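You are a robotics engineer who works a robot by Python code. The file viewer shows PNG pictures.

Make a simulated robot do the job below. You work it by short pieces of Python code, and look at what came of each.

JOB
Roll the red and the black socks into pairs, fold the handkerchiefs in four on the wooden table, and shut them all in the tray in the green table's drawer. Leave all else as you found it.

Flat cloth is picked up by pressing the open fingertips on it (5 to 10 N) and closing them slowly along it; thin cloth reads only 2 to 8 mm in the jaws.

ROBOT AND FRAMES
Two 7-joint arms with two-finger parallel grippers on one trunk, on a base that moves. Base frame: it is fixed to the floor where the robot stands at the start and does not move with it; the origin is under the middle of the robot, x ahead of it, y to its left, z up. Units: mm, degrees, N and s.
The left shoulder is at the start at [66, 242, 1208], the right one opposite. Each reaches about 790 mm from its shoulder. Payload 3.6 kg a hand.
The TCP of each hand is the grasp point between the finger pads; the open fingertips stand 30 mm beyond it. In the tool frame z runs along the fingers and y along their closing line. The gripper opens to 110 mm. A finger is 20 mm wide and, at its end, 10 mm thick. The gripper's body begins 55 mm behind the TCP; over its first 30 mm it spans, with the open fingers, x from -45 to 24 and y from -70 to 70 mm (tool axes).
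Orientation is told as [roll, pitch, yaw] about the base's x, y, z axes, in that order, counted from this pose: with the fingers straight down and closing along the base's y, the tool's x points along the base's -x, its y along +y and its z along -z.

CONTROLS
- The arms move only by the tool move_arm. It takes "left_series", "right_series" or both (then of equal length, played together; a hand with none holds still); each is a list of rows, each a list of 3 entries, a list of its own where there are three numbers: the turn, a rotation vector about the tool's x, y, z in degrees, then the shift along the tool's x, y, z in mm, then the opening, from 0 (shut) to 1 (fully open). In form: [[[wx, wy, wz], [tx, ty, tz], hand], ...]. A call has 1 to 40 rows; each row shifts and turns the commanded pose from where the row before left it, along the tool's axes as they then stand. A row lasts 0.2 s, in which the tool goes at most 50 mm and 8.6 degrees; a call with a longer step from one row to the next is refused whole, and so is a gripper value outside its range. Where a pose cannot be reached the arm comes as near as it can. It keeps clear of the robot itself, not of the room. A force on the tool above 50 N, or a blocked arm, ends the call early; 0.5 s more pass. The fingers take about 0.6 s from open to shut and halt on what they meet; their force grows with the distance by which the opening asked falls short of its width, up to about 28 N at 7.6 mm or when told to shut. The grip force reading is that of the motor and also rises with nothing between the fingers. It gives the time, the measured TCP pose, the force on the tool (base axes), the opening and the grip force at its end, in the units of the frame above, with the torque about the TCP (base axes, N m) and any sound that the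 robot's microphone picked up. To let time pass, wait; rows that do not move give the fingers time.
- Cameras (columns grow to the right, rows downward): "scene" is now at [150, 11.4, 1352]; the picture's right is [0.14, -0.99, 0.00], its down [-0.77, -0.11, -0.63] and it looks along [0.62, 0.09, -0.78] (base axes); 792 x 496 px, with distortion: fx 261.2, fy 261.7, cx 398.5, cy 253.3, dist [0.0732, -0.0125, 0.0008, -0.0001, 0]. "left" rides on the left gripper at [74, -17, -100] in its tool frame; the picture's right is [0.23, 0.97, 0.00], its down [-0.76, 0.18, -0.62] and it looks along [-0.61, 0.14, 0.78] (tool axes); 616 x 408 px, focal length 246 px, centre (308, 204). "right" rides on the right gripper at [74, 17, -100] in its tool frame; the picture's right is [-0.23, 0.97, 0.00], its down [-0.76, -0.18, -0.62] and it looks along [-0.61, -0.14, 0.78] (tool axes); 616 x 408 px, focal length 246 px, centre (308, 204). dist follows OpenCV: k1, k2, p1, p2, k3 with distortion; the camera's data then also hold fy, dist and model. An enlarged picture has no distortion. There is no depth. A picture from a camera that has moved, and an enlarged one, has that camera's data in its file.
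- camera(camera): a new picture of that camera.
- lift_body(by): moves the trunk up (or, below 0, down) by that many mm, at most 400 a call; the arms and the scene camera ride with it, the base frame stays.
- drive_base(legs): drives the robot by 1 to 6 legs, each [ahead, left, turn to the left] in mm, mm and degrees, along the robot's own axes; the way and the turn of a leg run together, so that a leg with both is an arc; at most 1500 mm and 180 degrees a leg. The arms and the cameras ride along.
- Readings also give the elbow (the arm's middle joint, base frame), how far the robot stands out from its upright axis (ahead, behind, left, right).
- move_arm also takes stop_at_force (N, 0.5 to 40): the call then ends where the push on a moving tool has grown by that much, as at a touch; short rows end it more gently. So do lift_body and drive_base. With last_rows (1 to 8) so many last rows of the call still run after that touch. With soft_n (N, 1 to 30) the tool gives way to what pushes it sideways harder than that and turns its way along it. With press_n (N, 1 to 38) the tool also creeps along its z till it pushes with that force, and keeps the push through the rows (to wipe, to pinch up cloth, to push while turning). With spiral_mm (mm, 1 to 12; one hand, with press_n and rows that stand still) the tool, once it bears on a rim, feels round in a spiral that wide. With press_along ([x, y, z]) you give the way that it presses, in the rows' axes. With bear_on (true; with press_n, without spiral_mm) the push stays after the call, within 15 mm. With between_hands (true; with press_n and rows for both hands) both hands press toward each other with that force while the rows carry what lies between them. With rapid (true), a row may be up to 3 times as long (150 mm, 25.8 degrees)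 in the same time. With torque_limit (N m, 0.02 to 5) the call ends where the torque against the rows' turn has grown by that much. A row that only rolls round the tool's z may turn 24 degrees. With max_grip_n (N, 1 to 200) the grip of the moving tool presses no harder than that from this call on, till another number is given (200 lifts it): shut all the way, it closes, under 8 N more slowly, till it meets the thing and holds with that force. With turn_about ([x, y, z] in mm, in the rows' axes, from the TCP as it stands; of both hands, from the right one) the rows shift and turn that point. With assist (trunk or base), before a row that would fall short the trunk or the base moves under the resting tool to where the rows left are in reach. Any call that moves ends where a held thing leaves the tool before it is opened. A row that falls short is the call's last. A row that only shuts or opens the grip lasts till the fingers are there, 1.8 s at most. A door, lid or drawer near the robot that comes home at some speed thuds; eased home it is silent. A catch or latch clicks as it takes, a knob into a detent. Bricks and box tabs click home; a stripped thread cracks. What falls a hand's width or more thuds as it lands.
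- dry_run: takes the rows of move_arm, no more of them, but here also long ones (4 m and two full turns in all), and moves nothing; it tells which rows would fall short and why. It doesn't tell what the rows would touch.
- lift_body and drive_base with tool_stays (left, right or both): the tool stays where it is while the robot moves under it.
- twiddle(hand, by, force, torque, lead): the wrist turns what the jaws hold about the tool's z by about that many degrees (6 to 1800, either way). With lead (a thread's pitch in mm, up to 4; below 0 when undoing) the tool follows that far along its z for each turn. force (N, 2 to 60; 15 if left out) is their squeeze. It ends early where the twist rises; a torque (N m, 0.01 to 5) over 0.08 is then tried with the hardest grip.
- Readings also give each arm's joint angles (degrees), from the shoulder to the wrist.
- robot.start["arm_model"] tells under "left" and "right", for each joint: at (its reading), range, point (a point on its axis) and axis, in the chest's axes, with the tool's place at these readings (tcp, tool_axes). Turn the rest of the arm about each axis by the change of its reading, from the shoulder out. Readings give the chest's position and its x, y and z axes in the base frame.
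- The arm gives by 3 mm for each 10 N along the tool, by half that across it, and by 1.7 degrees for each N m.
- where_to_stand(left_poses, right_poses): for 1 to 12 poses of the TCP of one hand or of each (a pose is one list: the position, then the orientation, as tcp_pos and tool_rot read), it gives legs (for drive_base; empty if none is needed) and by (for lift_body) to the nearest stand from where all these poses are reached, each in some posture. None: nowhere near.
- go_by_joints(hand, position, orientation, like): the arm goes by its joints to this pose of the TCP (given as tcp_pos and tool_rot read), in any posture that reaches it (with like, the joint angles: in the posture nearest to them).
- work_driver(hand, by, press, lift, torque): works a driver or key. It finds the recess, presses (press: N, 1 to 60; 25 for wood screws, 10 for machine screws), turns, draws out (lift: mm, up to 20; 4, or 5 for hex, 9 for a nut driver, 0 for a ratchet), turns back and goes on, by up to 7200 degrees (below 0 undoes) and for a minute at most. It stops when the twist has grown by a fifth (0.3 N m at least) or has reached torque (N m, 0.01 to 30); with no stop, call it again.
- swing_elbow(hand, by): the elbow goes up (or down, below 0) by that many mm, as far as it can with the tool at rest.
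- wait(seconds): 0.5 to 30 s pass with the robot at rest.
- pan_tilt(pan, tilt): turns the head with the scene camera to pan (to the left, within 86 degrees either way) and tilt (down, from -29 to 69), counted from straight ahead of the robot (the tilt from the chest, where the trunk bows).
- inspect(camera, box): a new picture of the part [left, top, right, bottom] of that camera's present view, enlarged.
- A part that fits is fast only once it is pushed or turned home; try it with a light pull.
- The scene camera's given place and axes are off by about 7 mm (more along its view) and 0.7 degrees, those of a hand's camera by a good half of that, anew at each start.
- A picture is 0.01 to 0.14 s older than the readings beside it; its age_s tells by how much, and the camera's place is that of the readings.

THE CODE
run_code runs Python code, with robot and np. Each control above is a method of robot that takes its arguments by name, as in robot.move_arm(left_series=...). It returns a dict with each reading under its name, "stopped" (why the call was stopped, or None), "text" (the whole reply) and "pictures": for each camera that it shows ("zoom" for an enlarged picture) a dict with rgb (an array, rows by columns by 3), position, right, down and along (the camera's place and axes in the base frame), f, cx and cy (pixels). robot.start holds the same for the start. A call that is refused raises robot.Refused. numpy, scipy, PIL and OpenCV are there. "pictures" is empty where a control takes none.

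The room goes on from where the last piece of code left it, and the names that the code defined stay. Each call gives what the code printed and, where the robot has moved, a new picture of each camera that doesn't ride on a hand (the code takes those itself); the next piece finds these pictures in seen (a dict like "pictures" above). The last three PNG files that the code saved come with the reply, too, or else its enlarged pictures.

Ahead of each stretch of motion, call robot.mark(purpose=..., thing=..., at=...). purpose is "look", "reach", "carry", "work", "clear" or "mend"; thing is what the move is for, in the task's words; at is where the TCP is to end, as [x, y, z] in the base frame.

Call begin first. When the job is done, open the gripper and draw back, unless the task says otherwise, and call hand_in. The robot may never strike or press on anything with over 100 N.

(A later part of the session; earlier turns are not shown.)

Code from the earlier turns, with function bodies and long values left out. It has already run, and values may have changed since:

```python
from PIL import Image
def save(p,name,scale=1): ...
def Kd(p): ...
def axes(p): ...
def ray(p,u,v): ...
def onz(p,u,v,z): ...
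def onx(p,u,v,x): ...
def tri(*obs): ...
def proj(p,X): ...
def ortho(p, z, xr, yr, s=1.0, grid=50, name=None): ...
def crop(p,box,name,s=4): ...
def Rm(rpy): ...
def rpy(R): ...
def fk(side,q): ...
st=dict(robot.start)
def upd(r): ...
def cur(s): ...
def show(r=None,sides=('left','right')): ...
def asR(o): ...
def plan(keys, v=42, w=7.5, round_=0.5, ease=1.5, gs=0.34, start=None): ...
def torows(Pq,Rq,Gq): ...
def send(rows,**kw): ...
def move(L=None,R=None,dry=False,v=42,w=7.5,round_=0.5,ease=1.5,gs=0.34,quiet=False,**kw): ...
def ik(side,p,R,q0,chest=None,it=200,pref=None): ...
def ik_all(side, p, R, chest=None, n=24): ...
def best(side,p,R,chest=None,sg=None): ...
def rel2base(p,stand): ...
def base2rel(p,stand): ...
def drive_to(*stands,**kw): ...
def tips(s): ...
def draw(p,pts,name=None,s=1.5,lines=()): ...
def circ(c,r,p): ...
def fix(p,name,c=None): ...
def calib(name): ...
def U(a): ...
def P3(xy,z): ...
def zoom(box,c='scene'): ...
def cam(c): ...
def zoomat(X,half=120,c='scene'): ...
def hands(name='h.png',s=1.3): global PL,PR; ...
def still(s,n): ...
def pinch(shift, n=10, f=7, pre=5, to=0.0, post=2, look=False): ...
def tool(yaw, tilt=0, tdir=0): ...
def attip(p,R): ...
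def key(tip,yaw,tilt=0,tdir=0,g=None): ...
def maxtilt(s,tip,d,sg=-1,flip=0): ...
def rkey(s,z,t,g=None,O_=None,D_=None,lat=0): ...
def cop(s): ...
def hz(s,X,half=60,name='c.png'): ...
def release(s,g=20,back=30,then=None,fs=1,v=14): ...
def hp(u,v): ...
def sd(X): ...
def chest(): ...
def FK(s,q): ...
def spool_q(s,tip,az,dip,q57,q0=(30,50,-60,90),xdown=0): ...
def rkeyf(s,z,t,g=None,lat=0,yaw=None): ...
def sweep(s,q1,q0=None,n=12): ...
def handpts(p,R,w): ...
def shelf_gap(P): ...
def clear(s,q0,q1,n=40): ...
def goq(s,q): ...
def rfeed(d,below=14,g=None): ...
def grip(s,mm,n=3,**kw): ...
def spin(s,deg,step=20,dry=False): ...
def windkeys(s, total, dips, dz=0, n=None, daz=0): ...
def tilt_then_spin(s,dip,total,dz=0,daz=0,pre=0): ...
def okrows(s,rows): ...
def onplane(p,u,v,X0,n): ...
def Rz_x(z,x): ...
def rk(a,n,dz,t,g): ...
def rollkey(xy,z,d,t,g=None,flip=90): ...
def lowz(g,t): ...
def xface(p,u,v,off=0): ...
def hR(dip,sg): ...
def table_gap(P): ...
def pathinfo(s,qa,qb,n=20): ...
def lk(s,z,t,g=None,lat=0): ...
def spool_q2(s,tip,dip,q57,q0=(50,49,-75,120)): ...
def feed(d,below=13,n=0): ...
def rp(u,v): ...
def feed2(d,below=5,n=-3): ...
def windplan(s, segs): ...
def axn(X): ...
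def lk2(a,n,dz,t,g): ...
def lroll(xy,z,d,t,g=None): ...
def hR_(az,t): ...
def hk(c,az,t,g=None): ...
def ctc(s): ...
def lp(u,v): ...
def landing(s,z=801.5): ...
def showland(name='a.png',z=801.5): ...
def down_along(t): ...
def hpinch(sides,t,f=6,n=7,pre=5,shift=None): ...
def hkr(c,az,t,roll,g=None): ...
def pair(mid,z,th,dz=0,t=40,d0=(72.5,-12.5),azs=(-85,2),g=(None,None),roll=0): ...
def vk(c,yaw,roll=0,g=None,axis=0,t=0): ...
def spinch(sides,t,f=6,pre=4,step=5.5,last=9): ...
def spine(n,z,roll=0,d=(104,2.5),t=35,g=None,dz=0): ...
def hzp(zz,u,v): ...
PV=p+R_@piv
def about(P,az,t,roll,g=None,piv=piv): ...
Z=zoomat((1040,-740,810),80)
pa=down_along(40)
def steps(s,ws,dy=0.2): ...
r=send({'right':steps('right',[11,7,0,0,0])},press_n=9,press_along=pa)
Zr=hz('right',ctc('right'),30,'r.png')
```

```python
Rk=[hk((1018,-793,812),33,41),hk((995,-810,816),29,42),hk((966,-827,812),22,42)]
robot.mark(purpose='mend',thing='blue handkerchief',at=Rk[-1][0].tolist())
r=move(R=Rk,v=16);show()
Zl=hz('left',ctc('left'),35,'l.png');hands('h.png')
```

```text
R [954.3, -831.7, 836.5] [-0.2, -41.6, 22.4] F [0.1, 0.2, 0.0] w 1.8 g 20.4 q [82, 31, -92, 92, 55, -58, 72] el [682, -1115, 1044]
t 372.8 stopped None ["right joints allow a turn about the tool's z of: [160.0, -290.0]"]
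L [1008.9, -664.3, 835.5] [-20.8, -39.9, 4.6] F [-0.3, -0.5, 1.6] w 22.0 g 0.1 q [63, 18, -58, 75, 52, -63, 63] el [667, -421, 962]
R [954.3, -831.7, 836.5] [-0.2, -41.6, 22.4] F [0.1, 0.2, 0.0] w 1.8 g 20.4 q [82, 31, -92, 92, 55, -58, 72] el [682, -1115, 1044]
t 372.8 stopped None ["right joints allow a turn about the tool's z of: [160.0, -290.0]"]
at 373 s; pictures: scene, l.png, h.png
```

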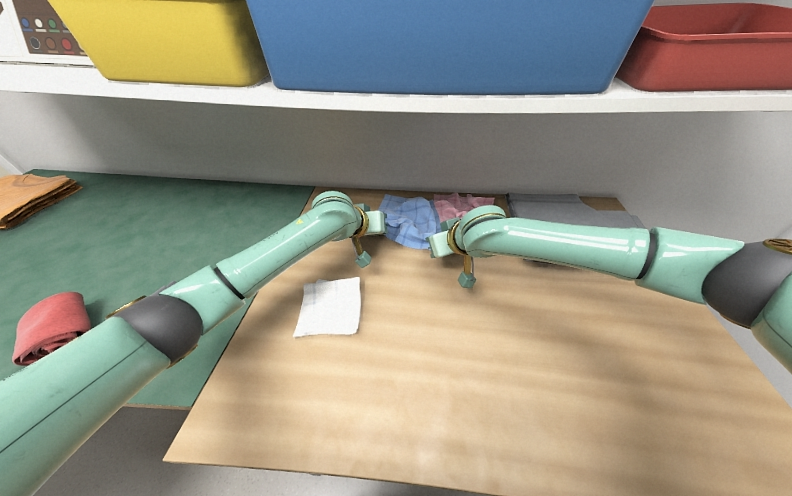

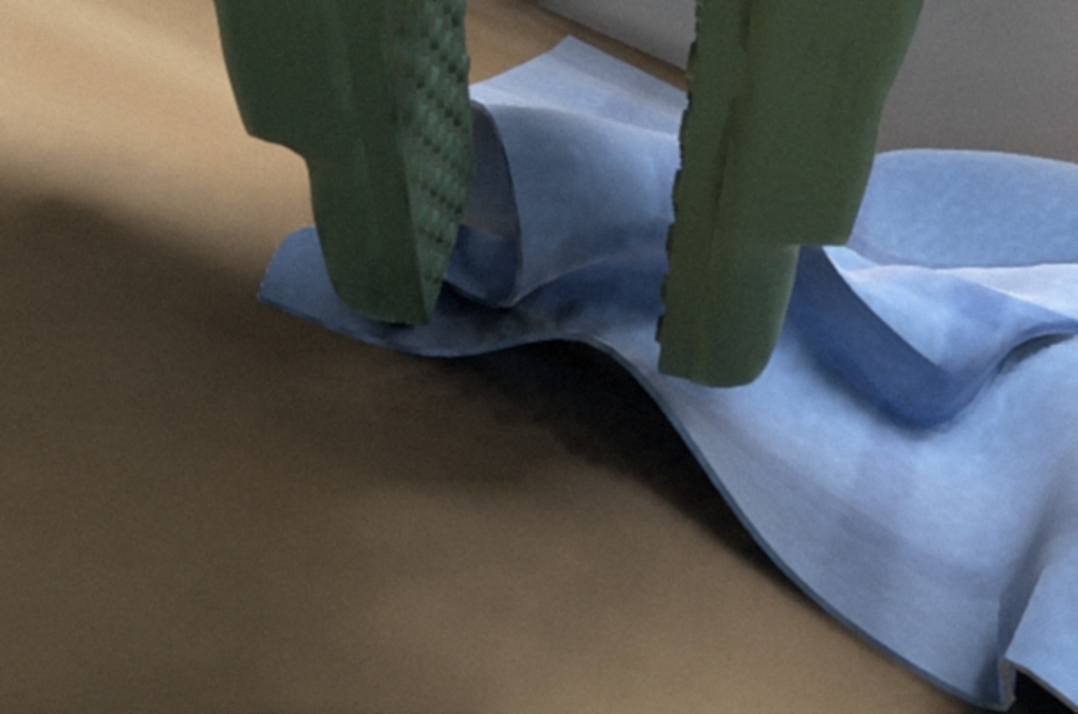

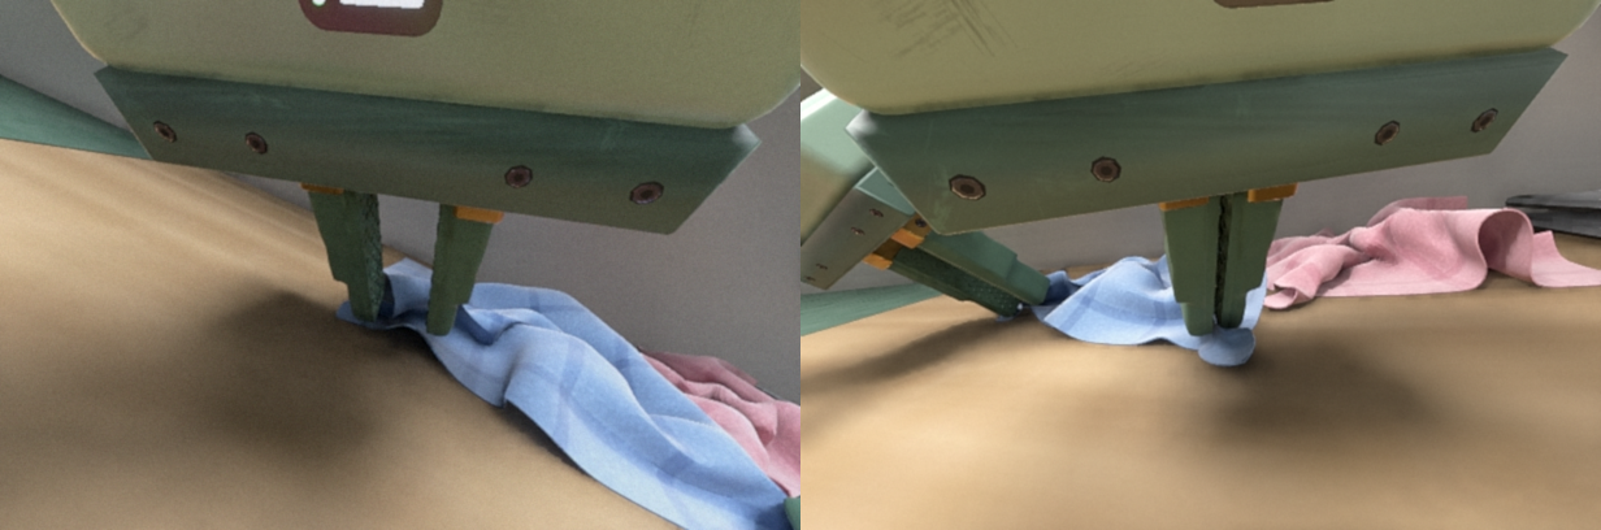

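```python
robot.mark(purpose='reach',thing='blue handkerchief',at=st['left_tcp_pos'])
r=move(L=[about(PV+[0,0,-0.3],-5,42,0)],v=8,w=5)
pa=down_along(42)
r=send({'left':still('left',2)+steps('left',[18,14,10,6,0,0,0])},press_n=9,press_along=pa);show(r,('left',))
Zl=hz('left',ctc('left'),35,'l.png');Zr=hz('right',ctc('left'),40,'r.png');print(ctc('left'),ctc('right'))
```

```text
L [1008.3, -672.6, 831.3] [0.1, -42.0, -4.9] F [-0.1, -0.1, 1.8] w 22.0 g 0.0 q [65, 12, -61, 72, 42, -78, 72] el [677, -457, 965]
t 374.4 stopped None ["left joints allow a turn about the tool's z of: [280.0, -140.0]"]
L [1007.8, -673.4, 831.0] [-0.4, -42.4, -4.9] F [-0.2, -1.3, 9.2] w 1.5 g 22.7 q [65, 12, -61, 72, 41, -77, 72] el [676, -456, 964]
t 376.5 stopped None ["left joints allow a turn about the tool's z of: [280.0, -140.0]"]
[1020.6 -674.7  802.1] [ 965.4 -826.2  807.5]
at 377 s; pictures: scene, l.png, r.png
```

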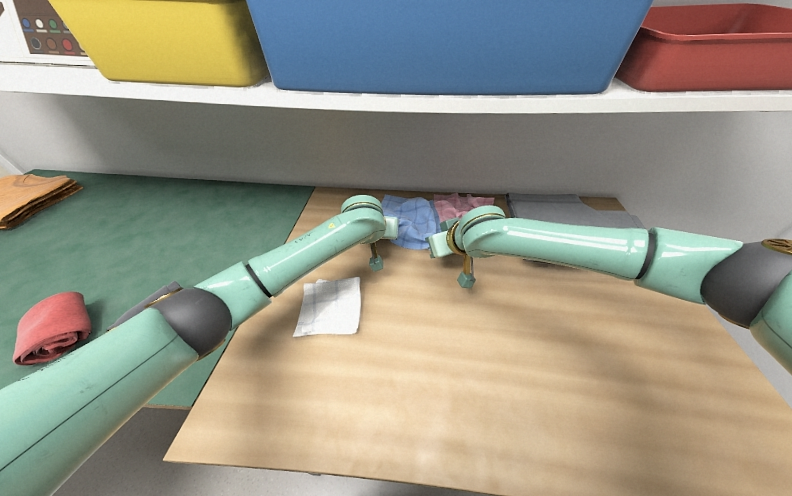

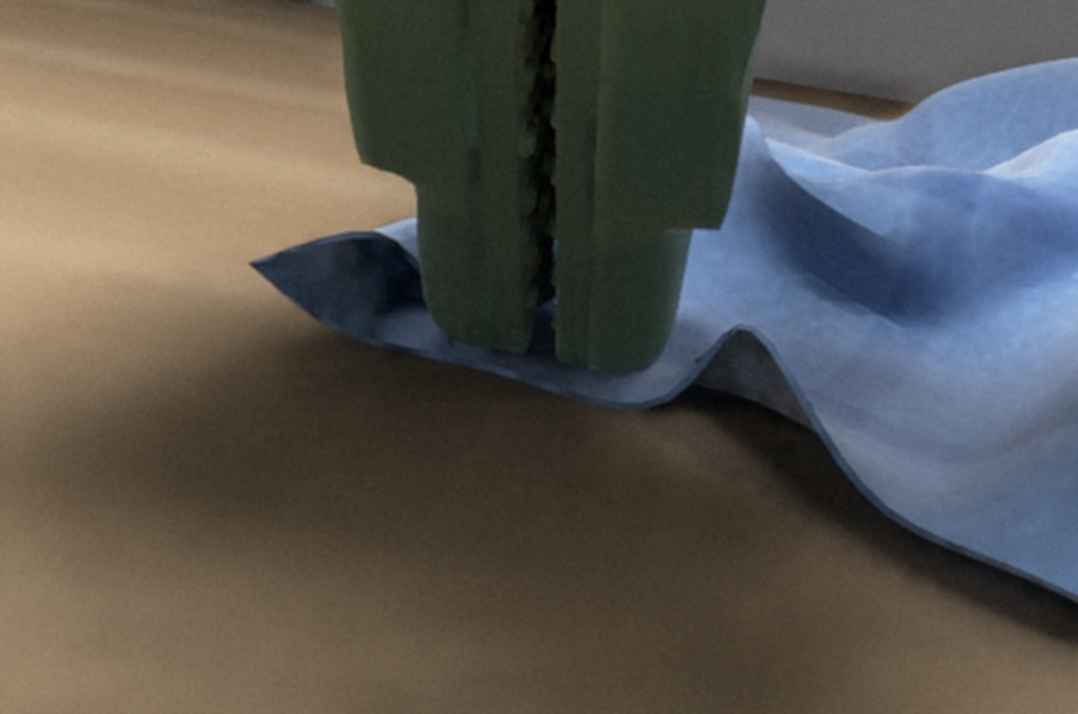

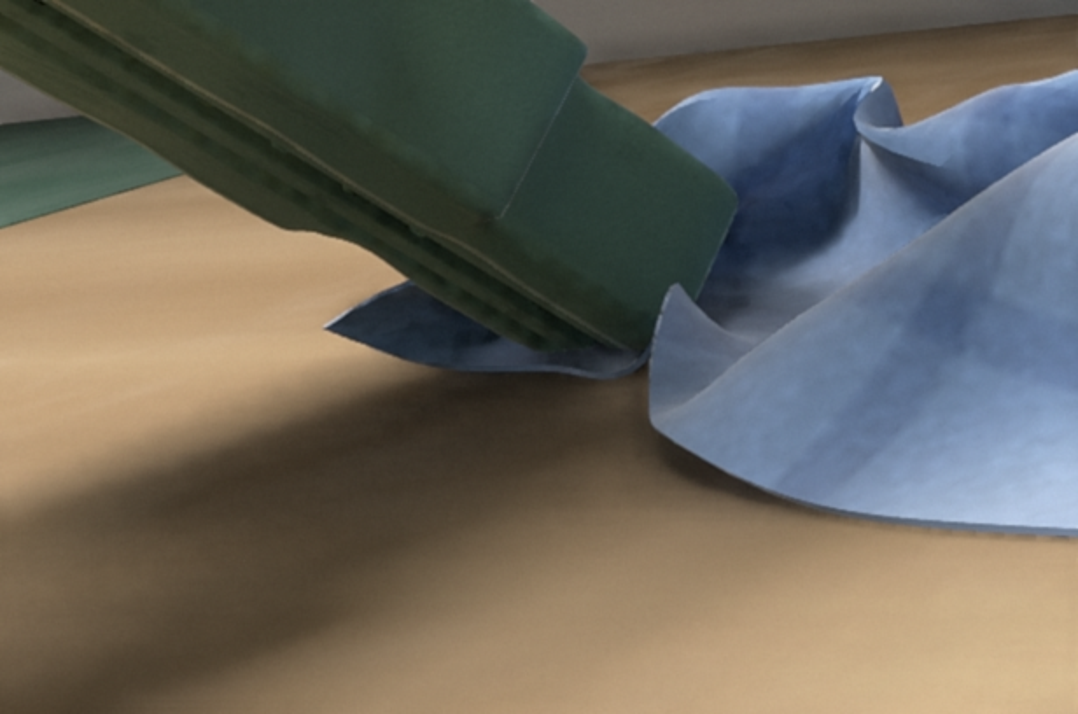

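```python
Lk=[hk((1012,-677,826),-8,41),hk((930,-700,868),-20,40),hk((830,-725,955),-35,34),hk((760,-733,1045),-42,27)]
Rk=[hk((962,-828,826),23,41),hk((905,-862,868),32,40),hk((825,-895,955),42,34),hk((760,-907,1045),48,27)]
r=move(L=Lk,R=Rk,dry=True,v=30)
if 'every row' in r['text']:
    robot.mark(purpose='carry',thing='blue handkerchief',at=Lk[-1][0].tolist())
    r=move(L=Lk,R=Rk,v=30)
    print(ctc('left'),ctc('right'))
    hands('h.png')
    Z=zoomat((765,-820,930),135);save(Z,'z.png',1.4)
```

```text
14 rows: every row is in reach
L [758.6, -731.2, 1072.6] [0.1, -26.5, -41.9] F [0.0, -0.2, -0.2] w 1.5 g 22.7 q [95, 20, -62, 121, 119, -125, 97] el [720, -415, 1117]
R [758.5, -910.0, 1076.4] [0.4, -26.9, 47.8] F [0.3, 0.2, -0.2] w 2.0 g 19.8 q [120, 60, -87, 130, 124, -87, 50] el [585, -1235, 1196]
t 379.7 stopped None ["left joints allow a turn about the tool's z of: [290.0, -90.0]", "right joints allow a turn about the tool's z of: [130.0, -270.0]"]
[ 761.9 -734.1 1041.3] [ 761.5 -906.4 1045.1]
at 381 s; pictures: scene, h.png, z.png
```

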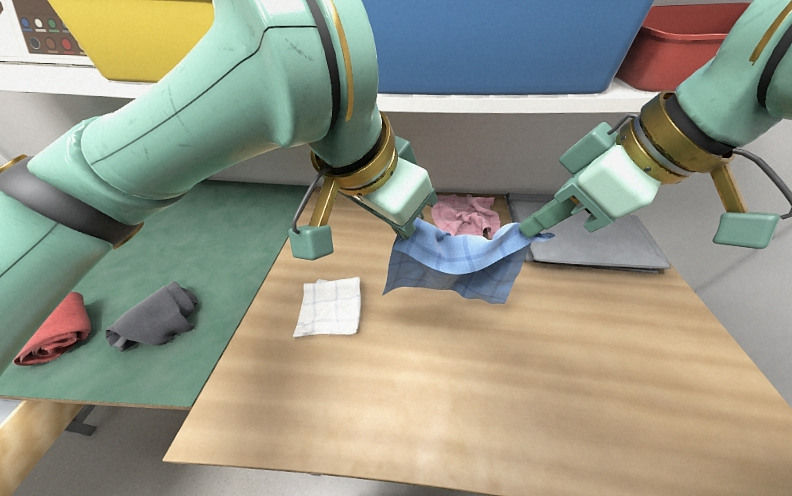

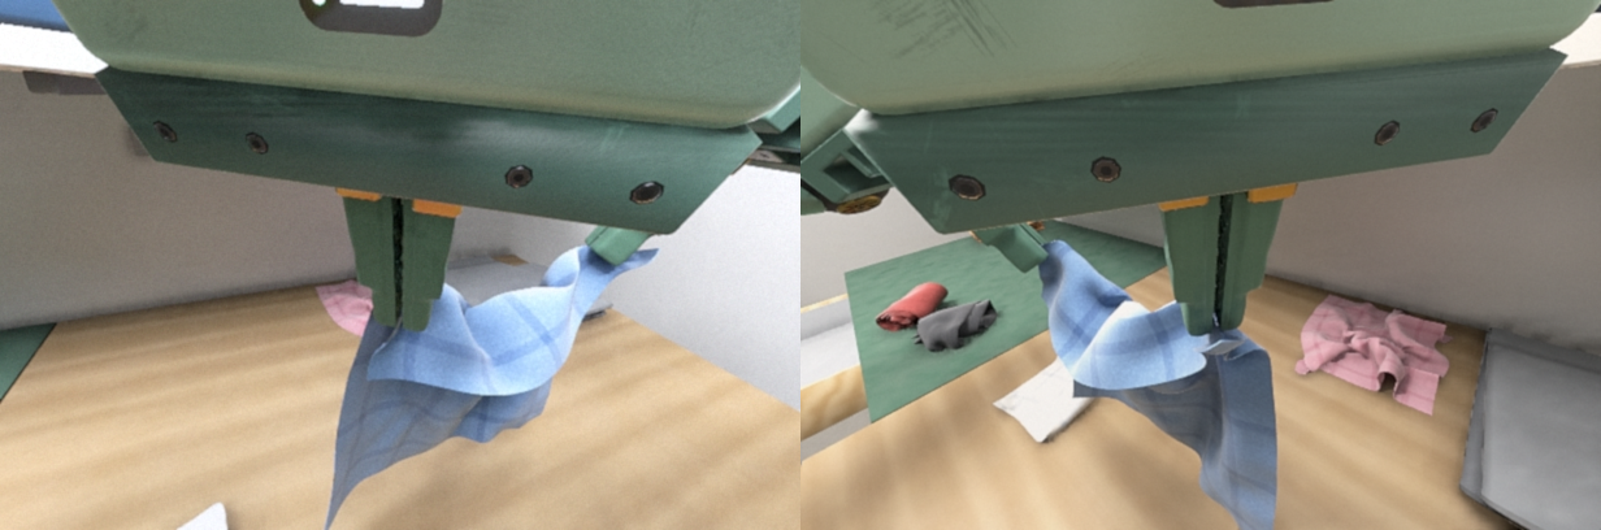

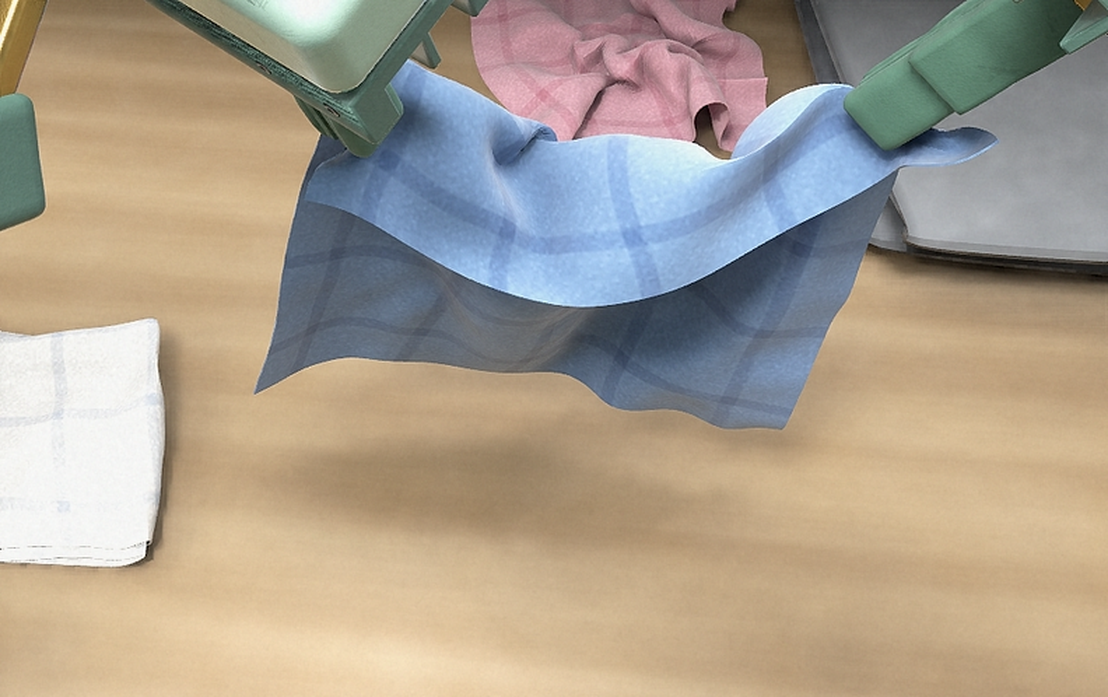

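```python
s=1.4
print('BL',tri((Z,255/s,393/s),rp(1073,397)))
print('BR',tri((Z,783/s,428/s),lp(545,411)))
print('TL',tri((Z,305/s,201/s),lp(369,379)))
print('TR',tri((Z,997/s,141/s),lp(658,250)))
print('flap mid',tri((Z,585/s,306/s),lp(500,393)))
Zl=hz('left',ctc('left')+[0,-10,-15],50,'l.png');Zr=hz('right',ctc('left')+[0,-10,-15],60,'r.png')
```

```text
BL (array([ 778.1, -699. ,  877.7]), [2.5, 2.5])
BR (array([ 768.7, -919.8,  878.6]), [4.5, 4.5])
TL (array([ 764.4, -722.7, 1014. ]), [0.2, 0.2])
TR (array([ 745. , -921.3, 1060.2]), [0.5, 0.5])
flap mid (array([ 761.3, -822. ,  962.2]), [0.3, 0.3])
at 382 s; pictures: l.png, r.png
```

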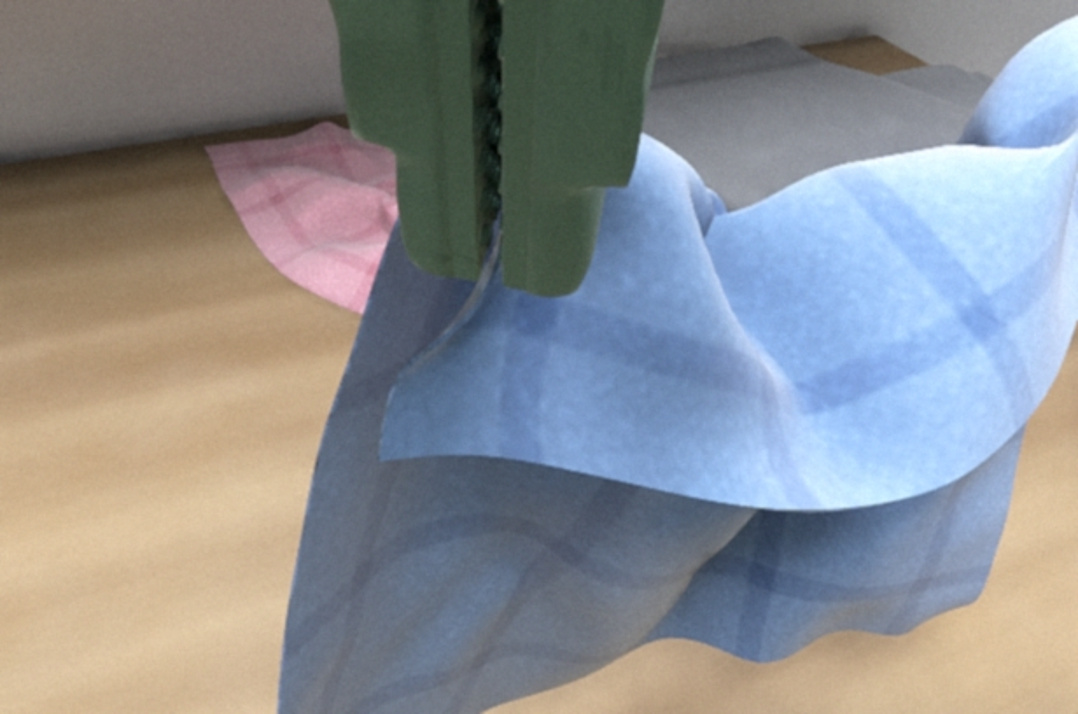

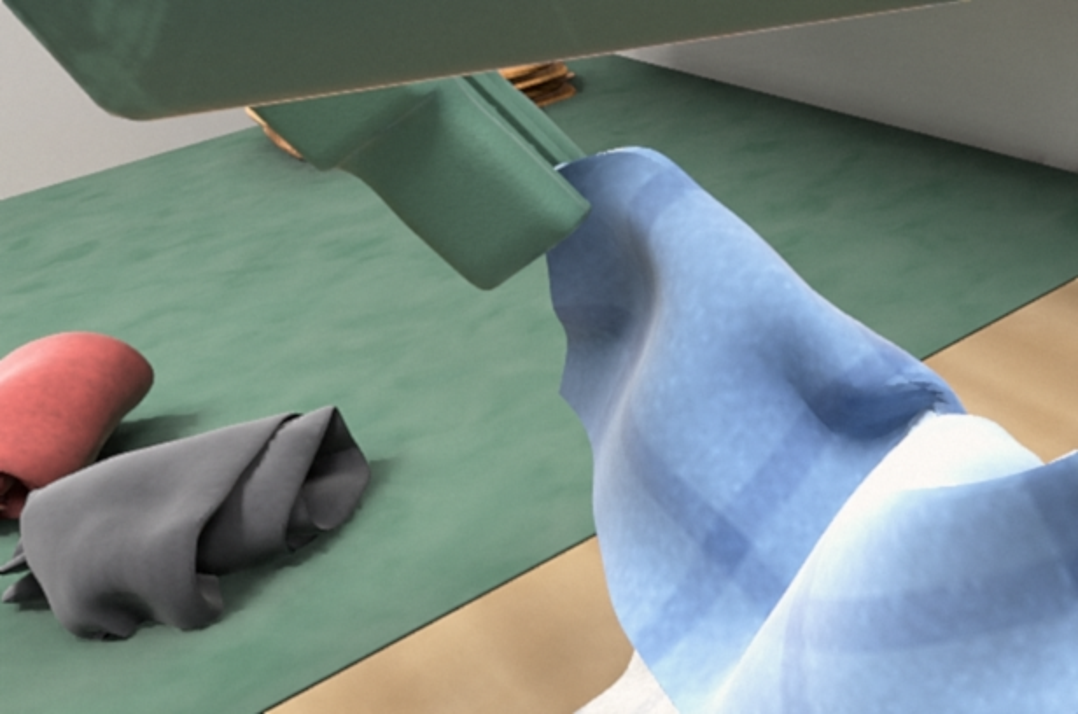

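```python
Lk=[hk((750,-722,985),-40,30),hk((790,-719,945),-36,34),hk((838,-719,905),-33,38),hk((868,-719,872),-30,42)]
Rk=[hk((750,-917,988),48,30),hk((790,-919,948),45,34),hk((838,-919,908),42,38),hk((868,-919,875),40,42)]
r=move(L=Lk,R=Rk,dry=True,v=22)
if 'every row' in r['text']:
    robot.mark(purpose='work',thing='blue handkerchief',at=Lk[-1][0].tolist())
    r=move(L=Lk,R=Rk,v=22)
    print(ctc('left'),ctc('right'))
    hands('h.png')
    Z=zoomat((830,-820,820),125);ortho(Z,802,(730,930),(-985,-655),s=3.2,grid=20,name='o2.png')
```

```text
12 rows: every row is in reach
L [857.0, -712.8, 901.6] [0.1, -41.9, -30.3] F [-0.3, -0.3, 0.0] w 1.5 g 22.9 q [59, 24, -60, 114, 58, -96, 70] el [647, -394, 949]
R [857.9, -927.9, 904.6] [-0.5, -41.7, 40.5] F [-0.2, 0.0, 0.2] w 2.0 g 20.1 q [89, 61, -93, 118, 72, -49, 41] el [589, -1236, 1099]
t 384.7 stopped None ["left joints allow a turn about the tool's z of: [310.0, -140.0]", "right joints allow a turn about the tool's z of: [130.0, -240.0]"]
[ 867.9 -719.1  872.6] [ 867.6 -920.   875.5]
at 385 s; pictures: scene, h.png, o2.png
```

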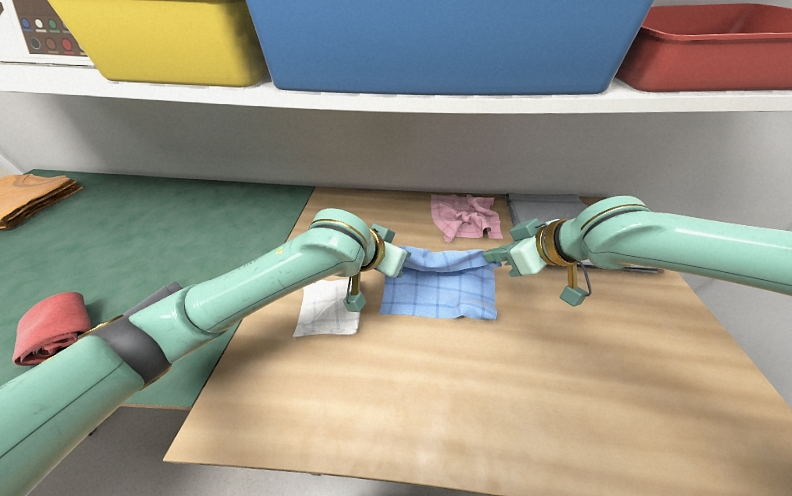

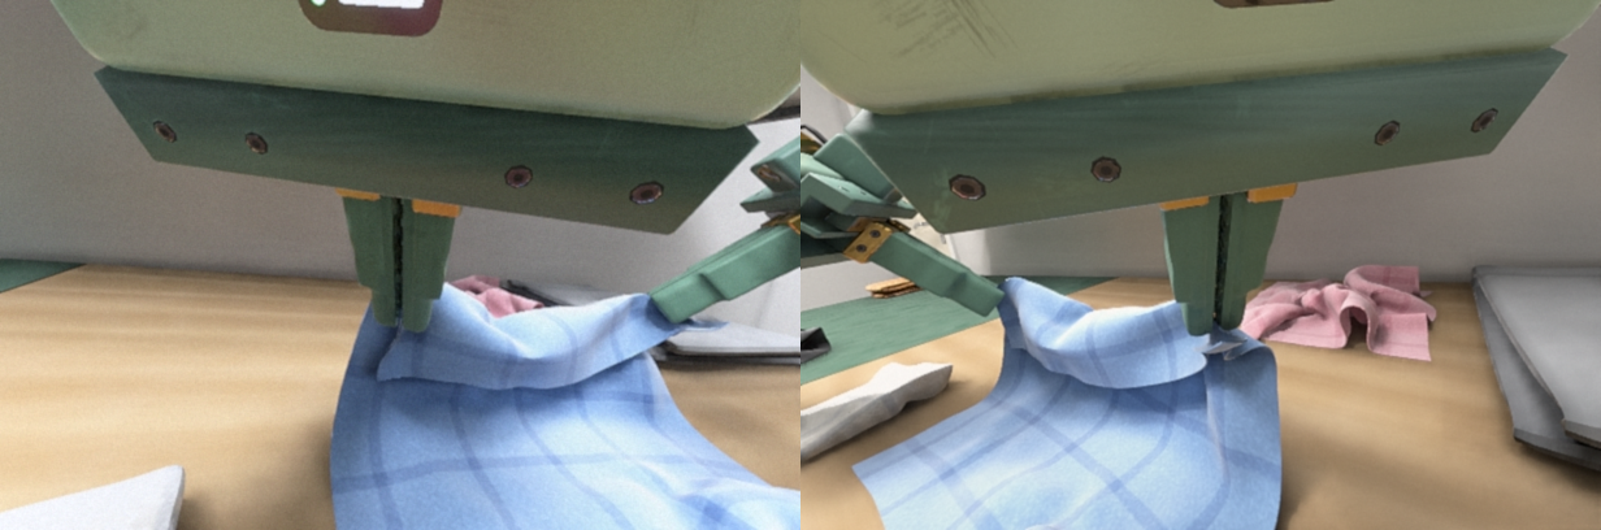

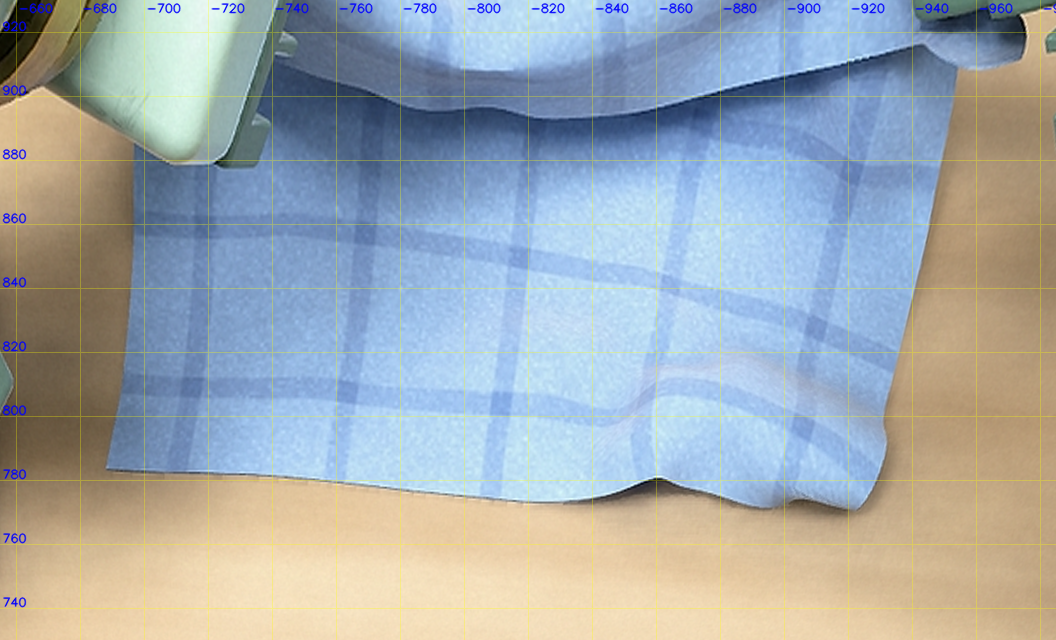

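```python
Z2=zoomat((790,-890,810),45);save(Z2,'z.png',1.4)
save(Z,'z2.png',1.4)
Zl=hz('left',(800,-900,815),60,'l.png')
```

```text
at 385 s; pictures: z.png, z2.png, l.png
```

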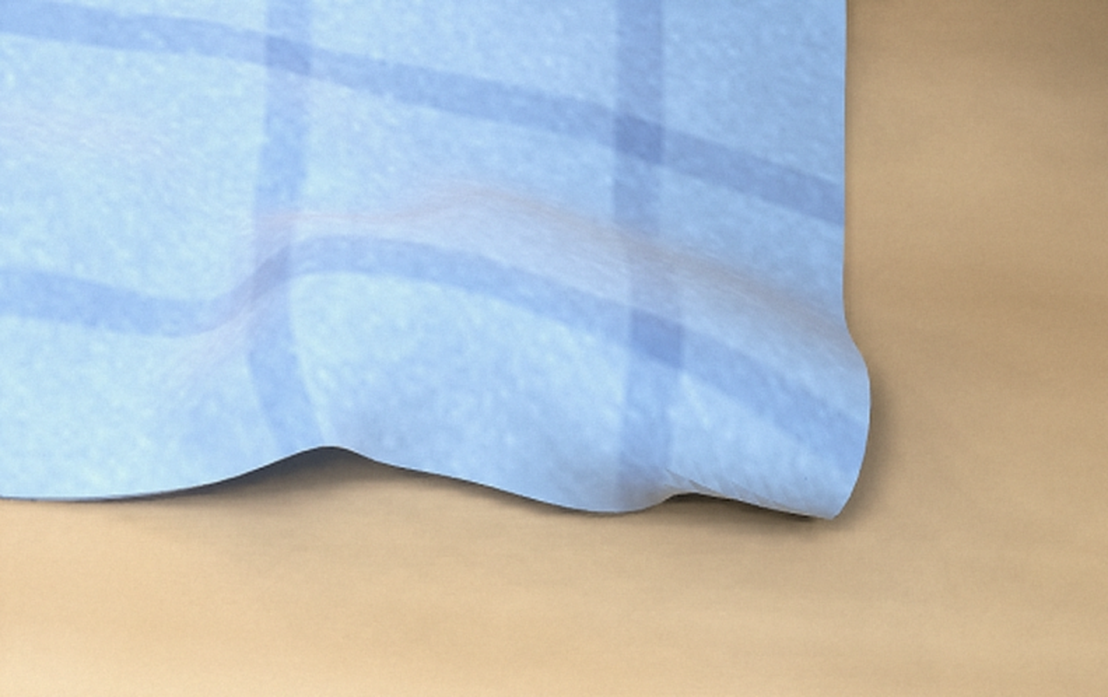

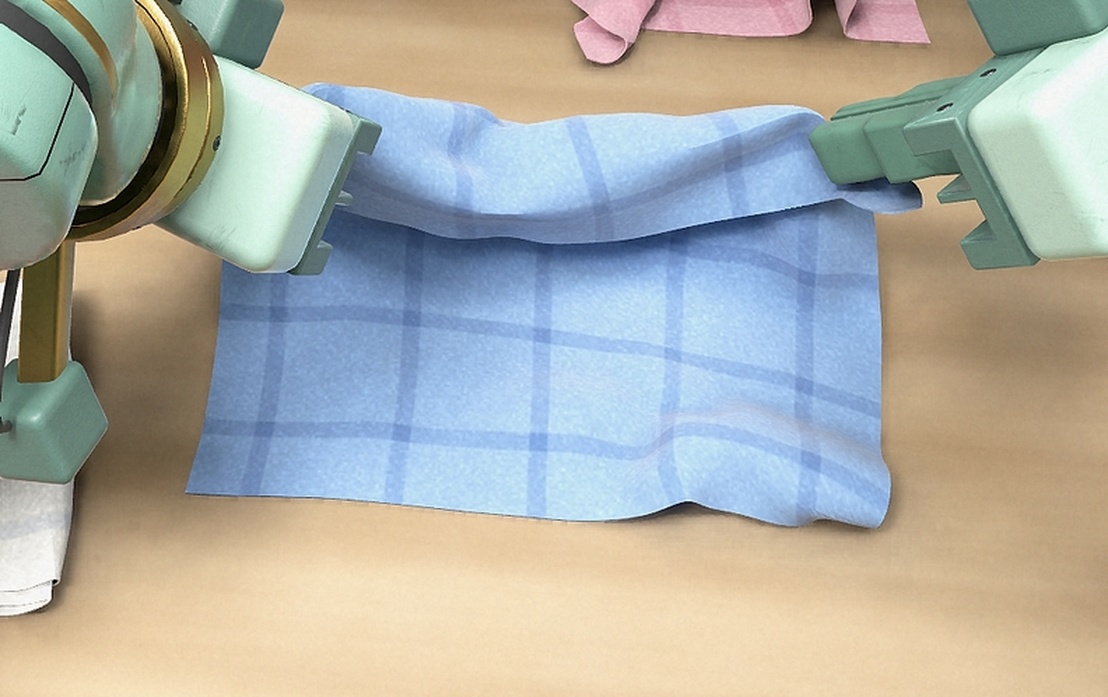

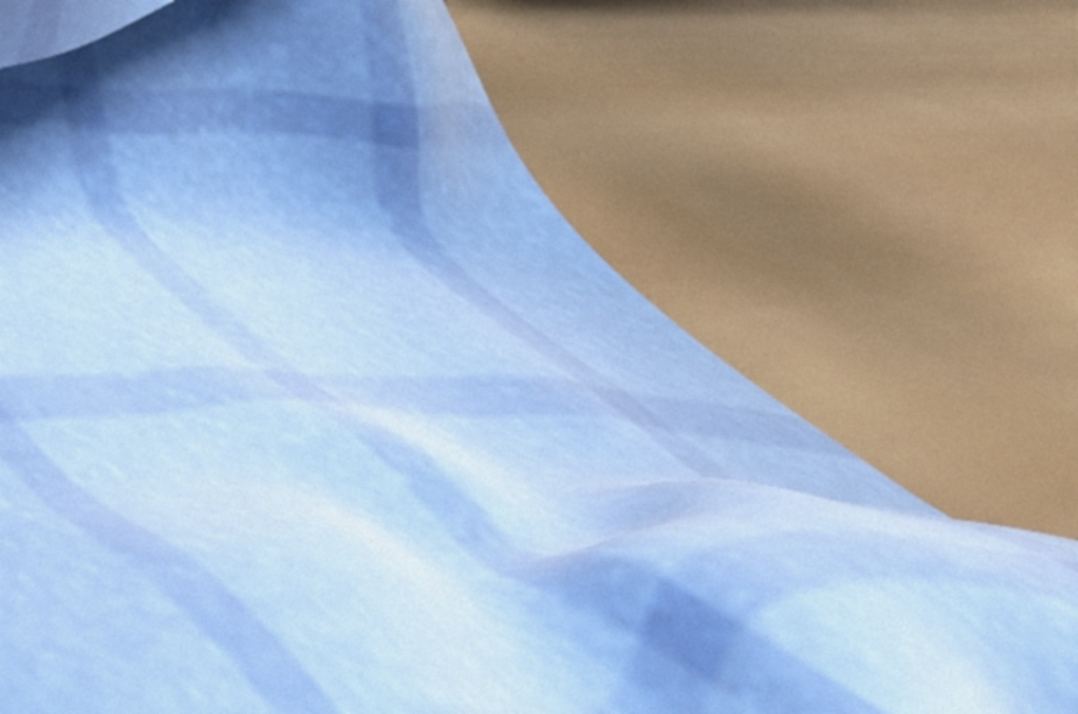

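```python
robot.mark(purpose='work',thing='blue handkerchief',at=hk((905,-912,878),42,42)[0].tolist())
r=move(L=[hk((883,-703,872),-28,42)],R=[hk((905,-912,878),42,42)],v=12)
print(ctc('left'),ctc('right'))
hands('h.png')
Z=zoomat((840,-815,820),125);ortho(Z,802,(740,940),(-985,-655),s=3.2,grid=20,name='o2.png');
```

```text
L [871.5, -696.5, 900.9] [-0.3, -42.3, -27.5] F [-0.1, -0.6, -0.5] w 1.5 g 23.5 q [59, 25, -59, 113, 58, -95, 69] el [645, -386, 951]
R [895.9, -920.4, 907.7] [0.0, -42.0, 41.9] F [-0.3, 0.2, -0.2] w 2.0 g 19.6 q [91, 55, -93, 109, 80, -47, 32] el [612, -1219, 1099]
t 386.2 stopped None ["left joints allow a turn about the tool's z of: [300.0, -140.0]", "right joints allow a turn about the tool's z of: [140.0, -230.0]"]
[ 882.8 -702.5  872. ] [ 905.3 -912.   878.7]
at 386 s; pictures: scene, h.png, o2.png
```

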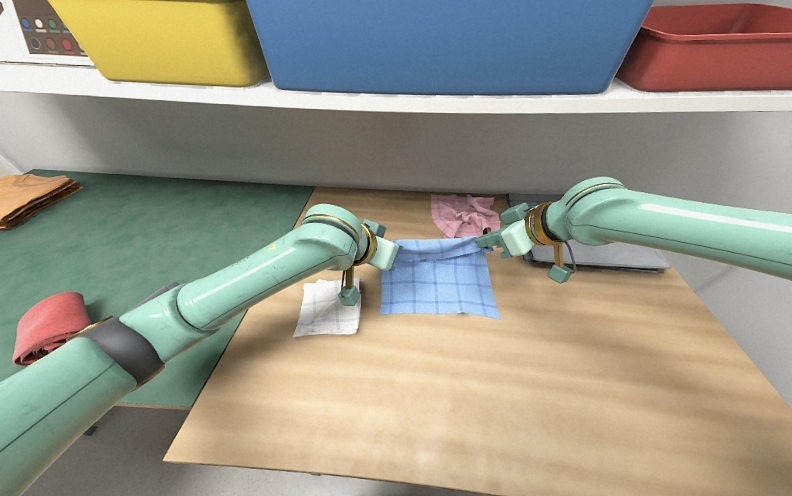

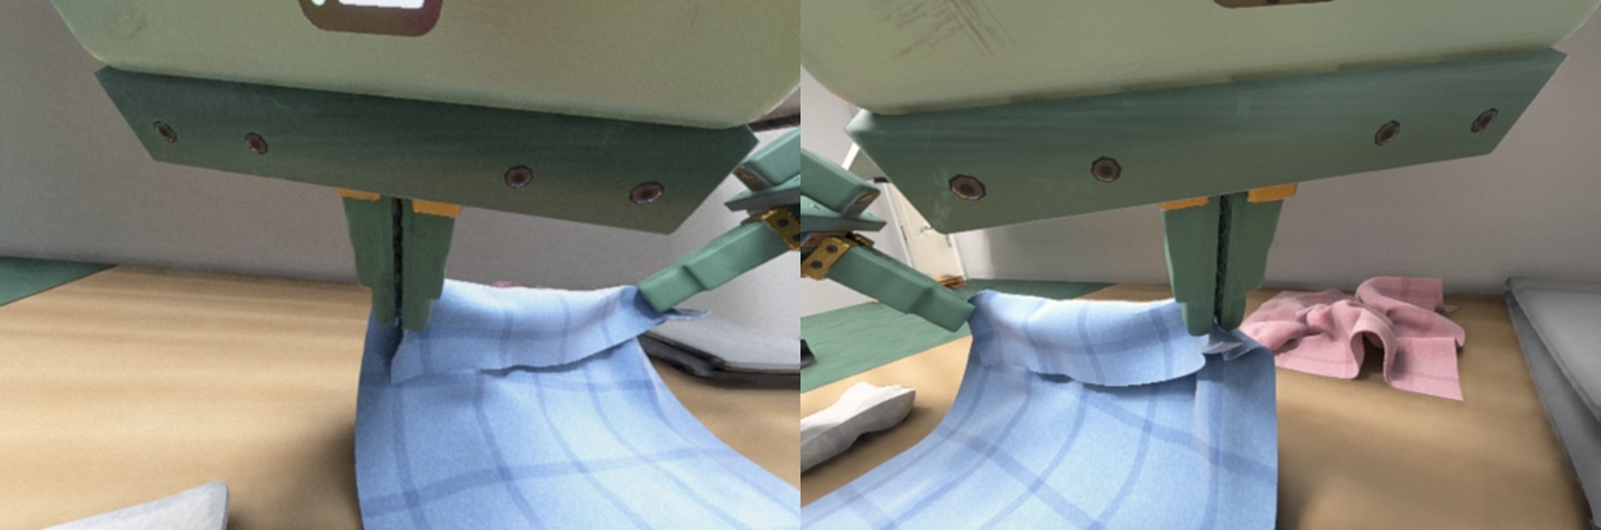

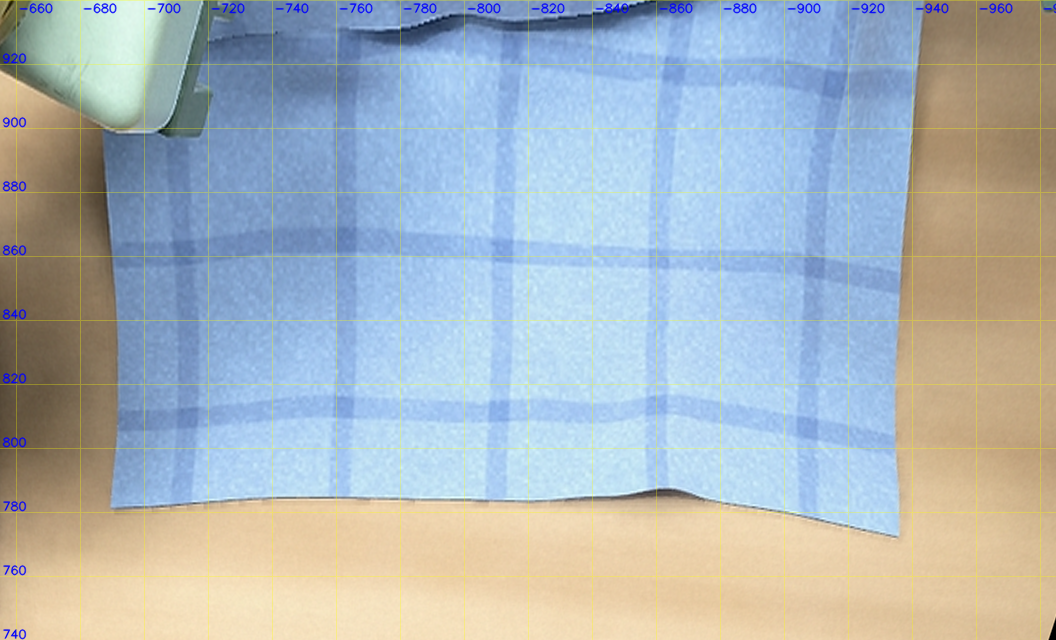

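```python
robot.mark(purpose='work',thing='blue handkerchief',at=hk((786,-700,838),-28,42)[0].tolist())
Lk=[hk((850,-701,866),-28,42),hk((805,-700,852),-28,42),hk((786,-700,839),-28,42)]
Rk=[hk((858,-912,868),41,42),hk((803,-912,850),40,42),hk((782,-912,836),40,42)]
r=move(L=Lk,R=Rk,v=18)
print(ctc('left'),ctc('right'))
hands('h.png')
Z=zoomat((820,-815,820),115);save(Z,'z.png',1.4)
```

```text
L [774.6, -695.1, 868.0] [0.2, -41.8, -28.0] F [-0.1, -0.5, -0.3] w 1.5 g 22.7 q [48, 28, -64, 130, 50, -104, 81] el [601, -369, 916]
R [773.0, -920.3, 864.6] [-0.1, -42.2, 39.8] F [0.3, 0.6, 0.0] w 2.0 g 20.0 q [78, 67, -94, 134, 50, -51, 58] el [552, -1254, 1076]
t 388.6 stopped None ["left joints allow a turn about the tool's z of: [320.0, -130.0]", "right joints allow a turn about the tool's z of: [120.0, -260.0]"]
[ 785.7 -700.9  839. ] [ 782.8 -912.2  835.7]
at 389 s; pictures: scene, h.png, z.png
```

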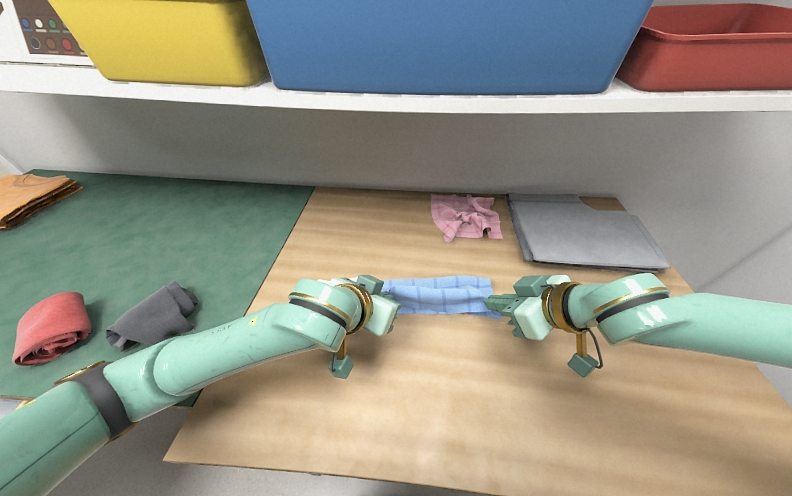

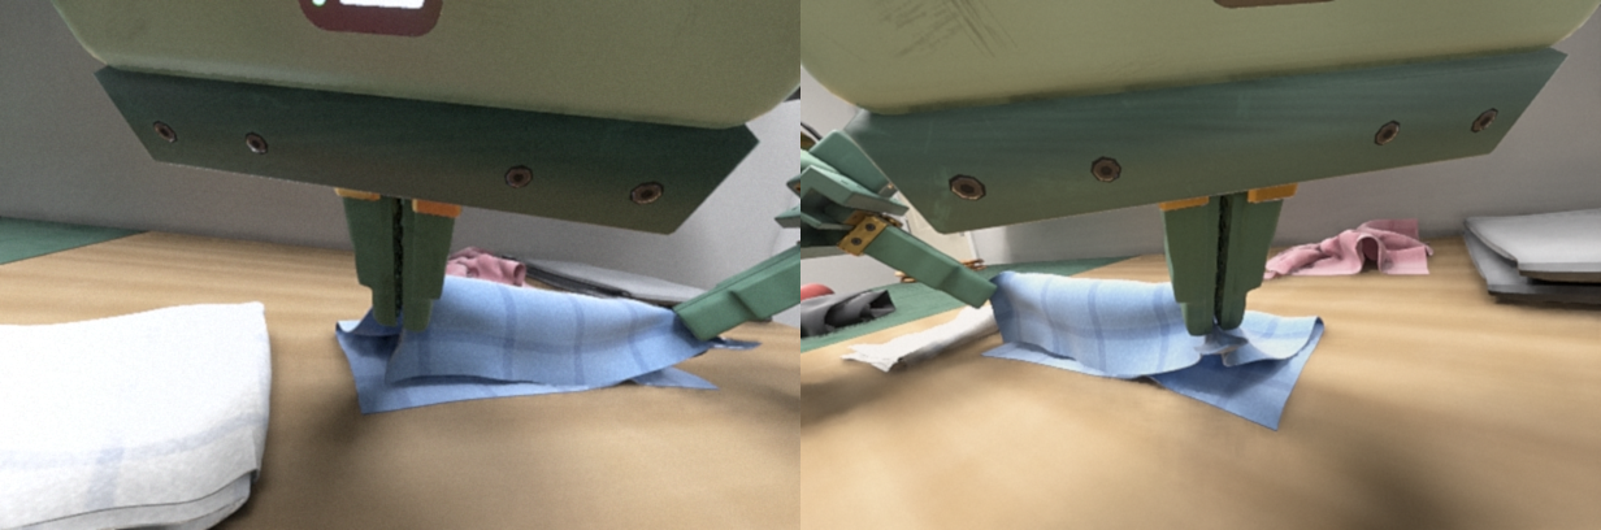

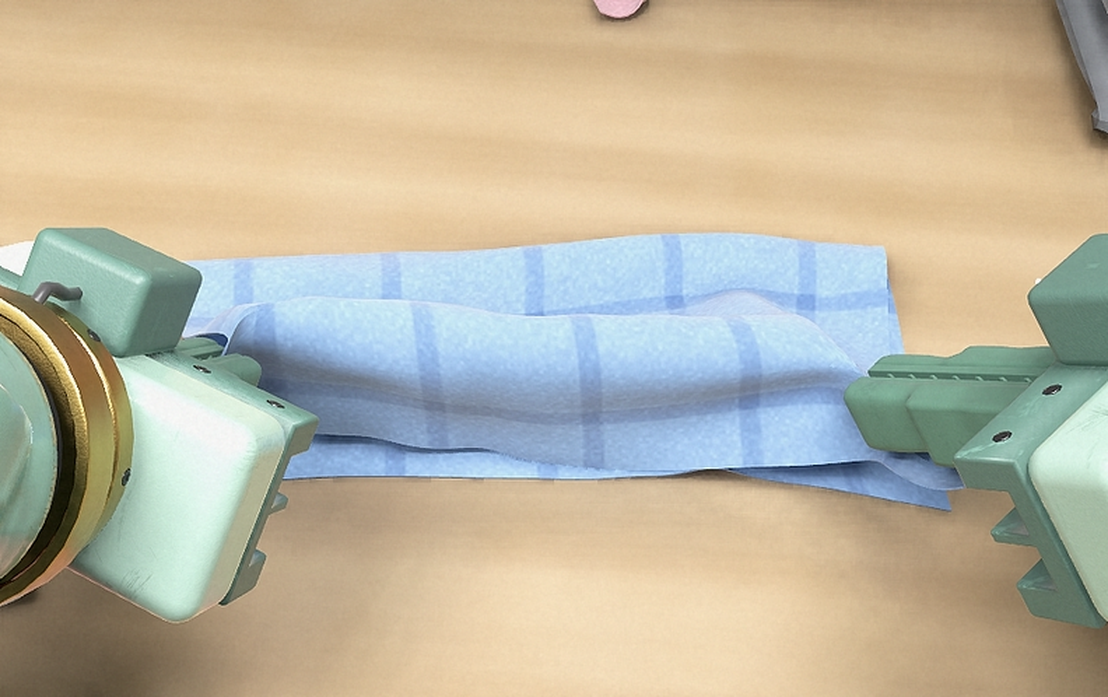

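```python
s=1.4
print('flap mid stripe',tri((Z,593/s,467/s),lp(580,388),rp(1105,374)),'bottom mid',onz(Z,548/s,477/s,802))
print('flap corner',tri(lp(386,383),rp(1003,343)))
Lk=[hk((800,-698,826),-28,42),hk((818,-696,813),-28,42),hk((824,-696,808),-28,42)]
Rk=[hk((792,-910,824),40,42),hk((804,-908,812),40,42),hk((808,-908,808),40,42)]
r=move(L=Lk,R=Rk,v=10)
print(ctc('left'),ctc('right'))
hands('h.png')
Z=zoomat((835,-815,810),110);ortho(Z,803,(740,940),(-985,-655),s=3.2,grid=20,name='o2.png');
```

```text
flap mid stripe (array([ 791.4, -825.9,  798.1]), [1.3, 1.1, 0.7]) bottom mid [ 784.1 -809.7  802. ]
flap corner (array([ 797.7, -703.7,  804.2]), [0.5, 0.5])
L [813.2, -689.5, 837.2] [0.1, -41.9, -27.9] F [-0.2, -0.8, -0.2] w 1.5 g 23.0 q [49, 29, -64, 120, 45, -91, 72] el [602, -365, 919]
R [798.2, -916.1, 837.1] [0.5, -41.9, 39.9] F [-0.3, 0.2, 0.7] w 2.0 g 19.7 q [76, 62, -95, 126, 49, -46, 54] el [569, -1242, 1063]
t 390.7 stopped None ["left joints allow a turn about the tool's z of: [310.0, -140.0]", "right joints allow a turn about the tool's z of: [130.0, -270.0]"]
[ 824.4 -695.3  808.2] [ 807.7 -907.8  808.1]
at 391 s; pictures: scene, h.png, o2.png
```

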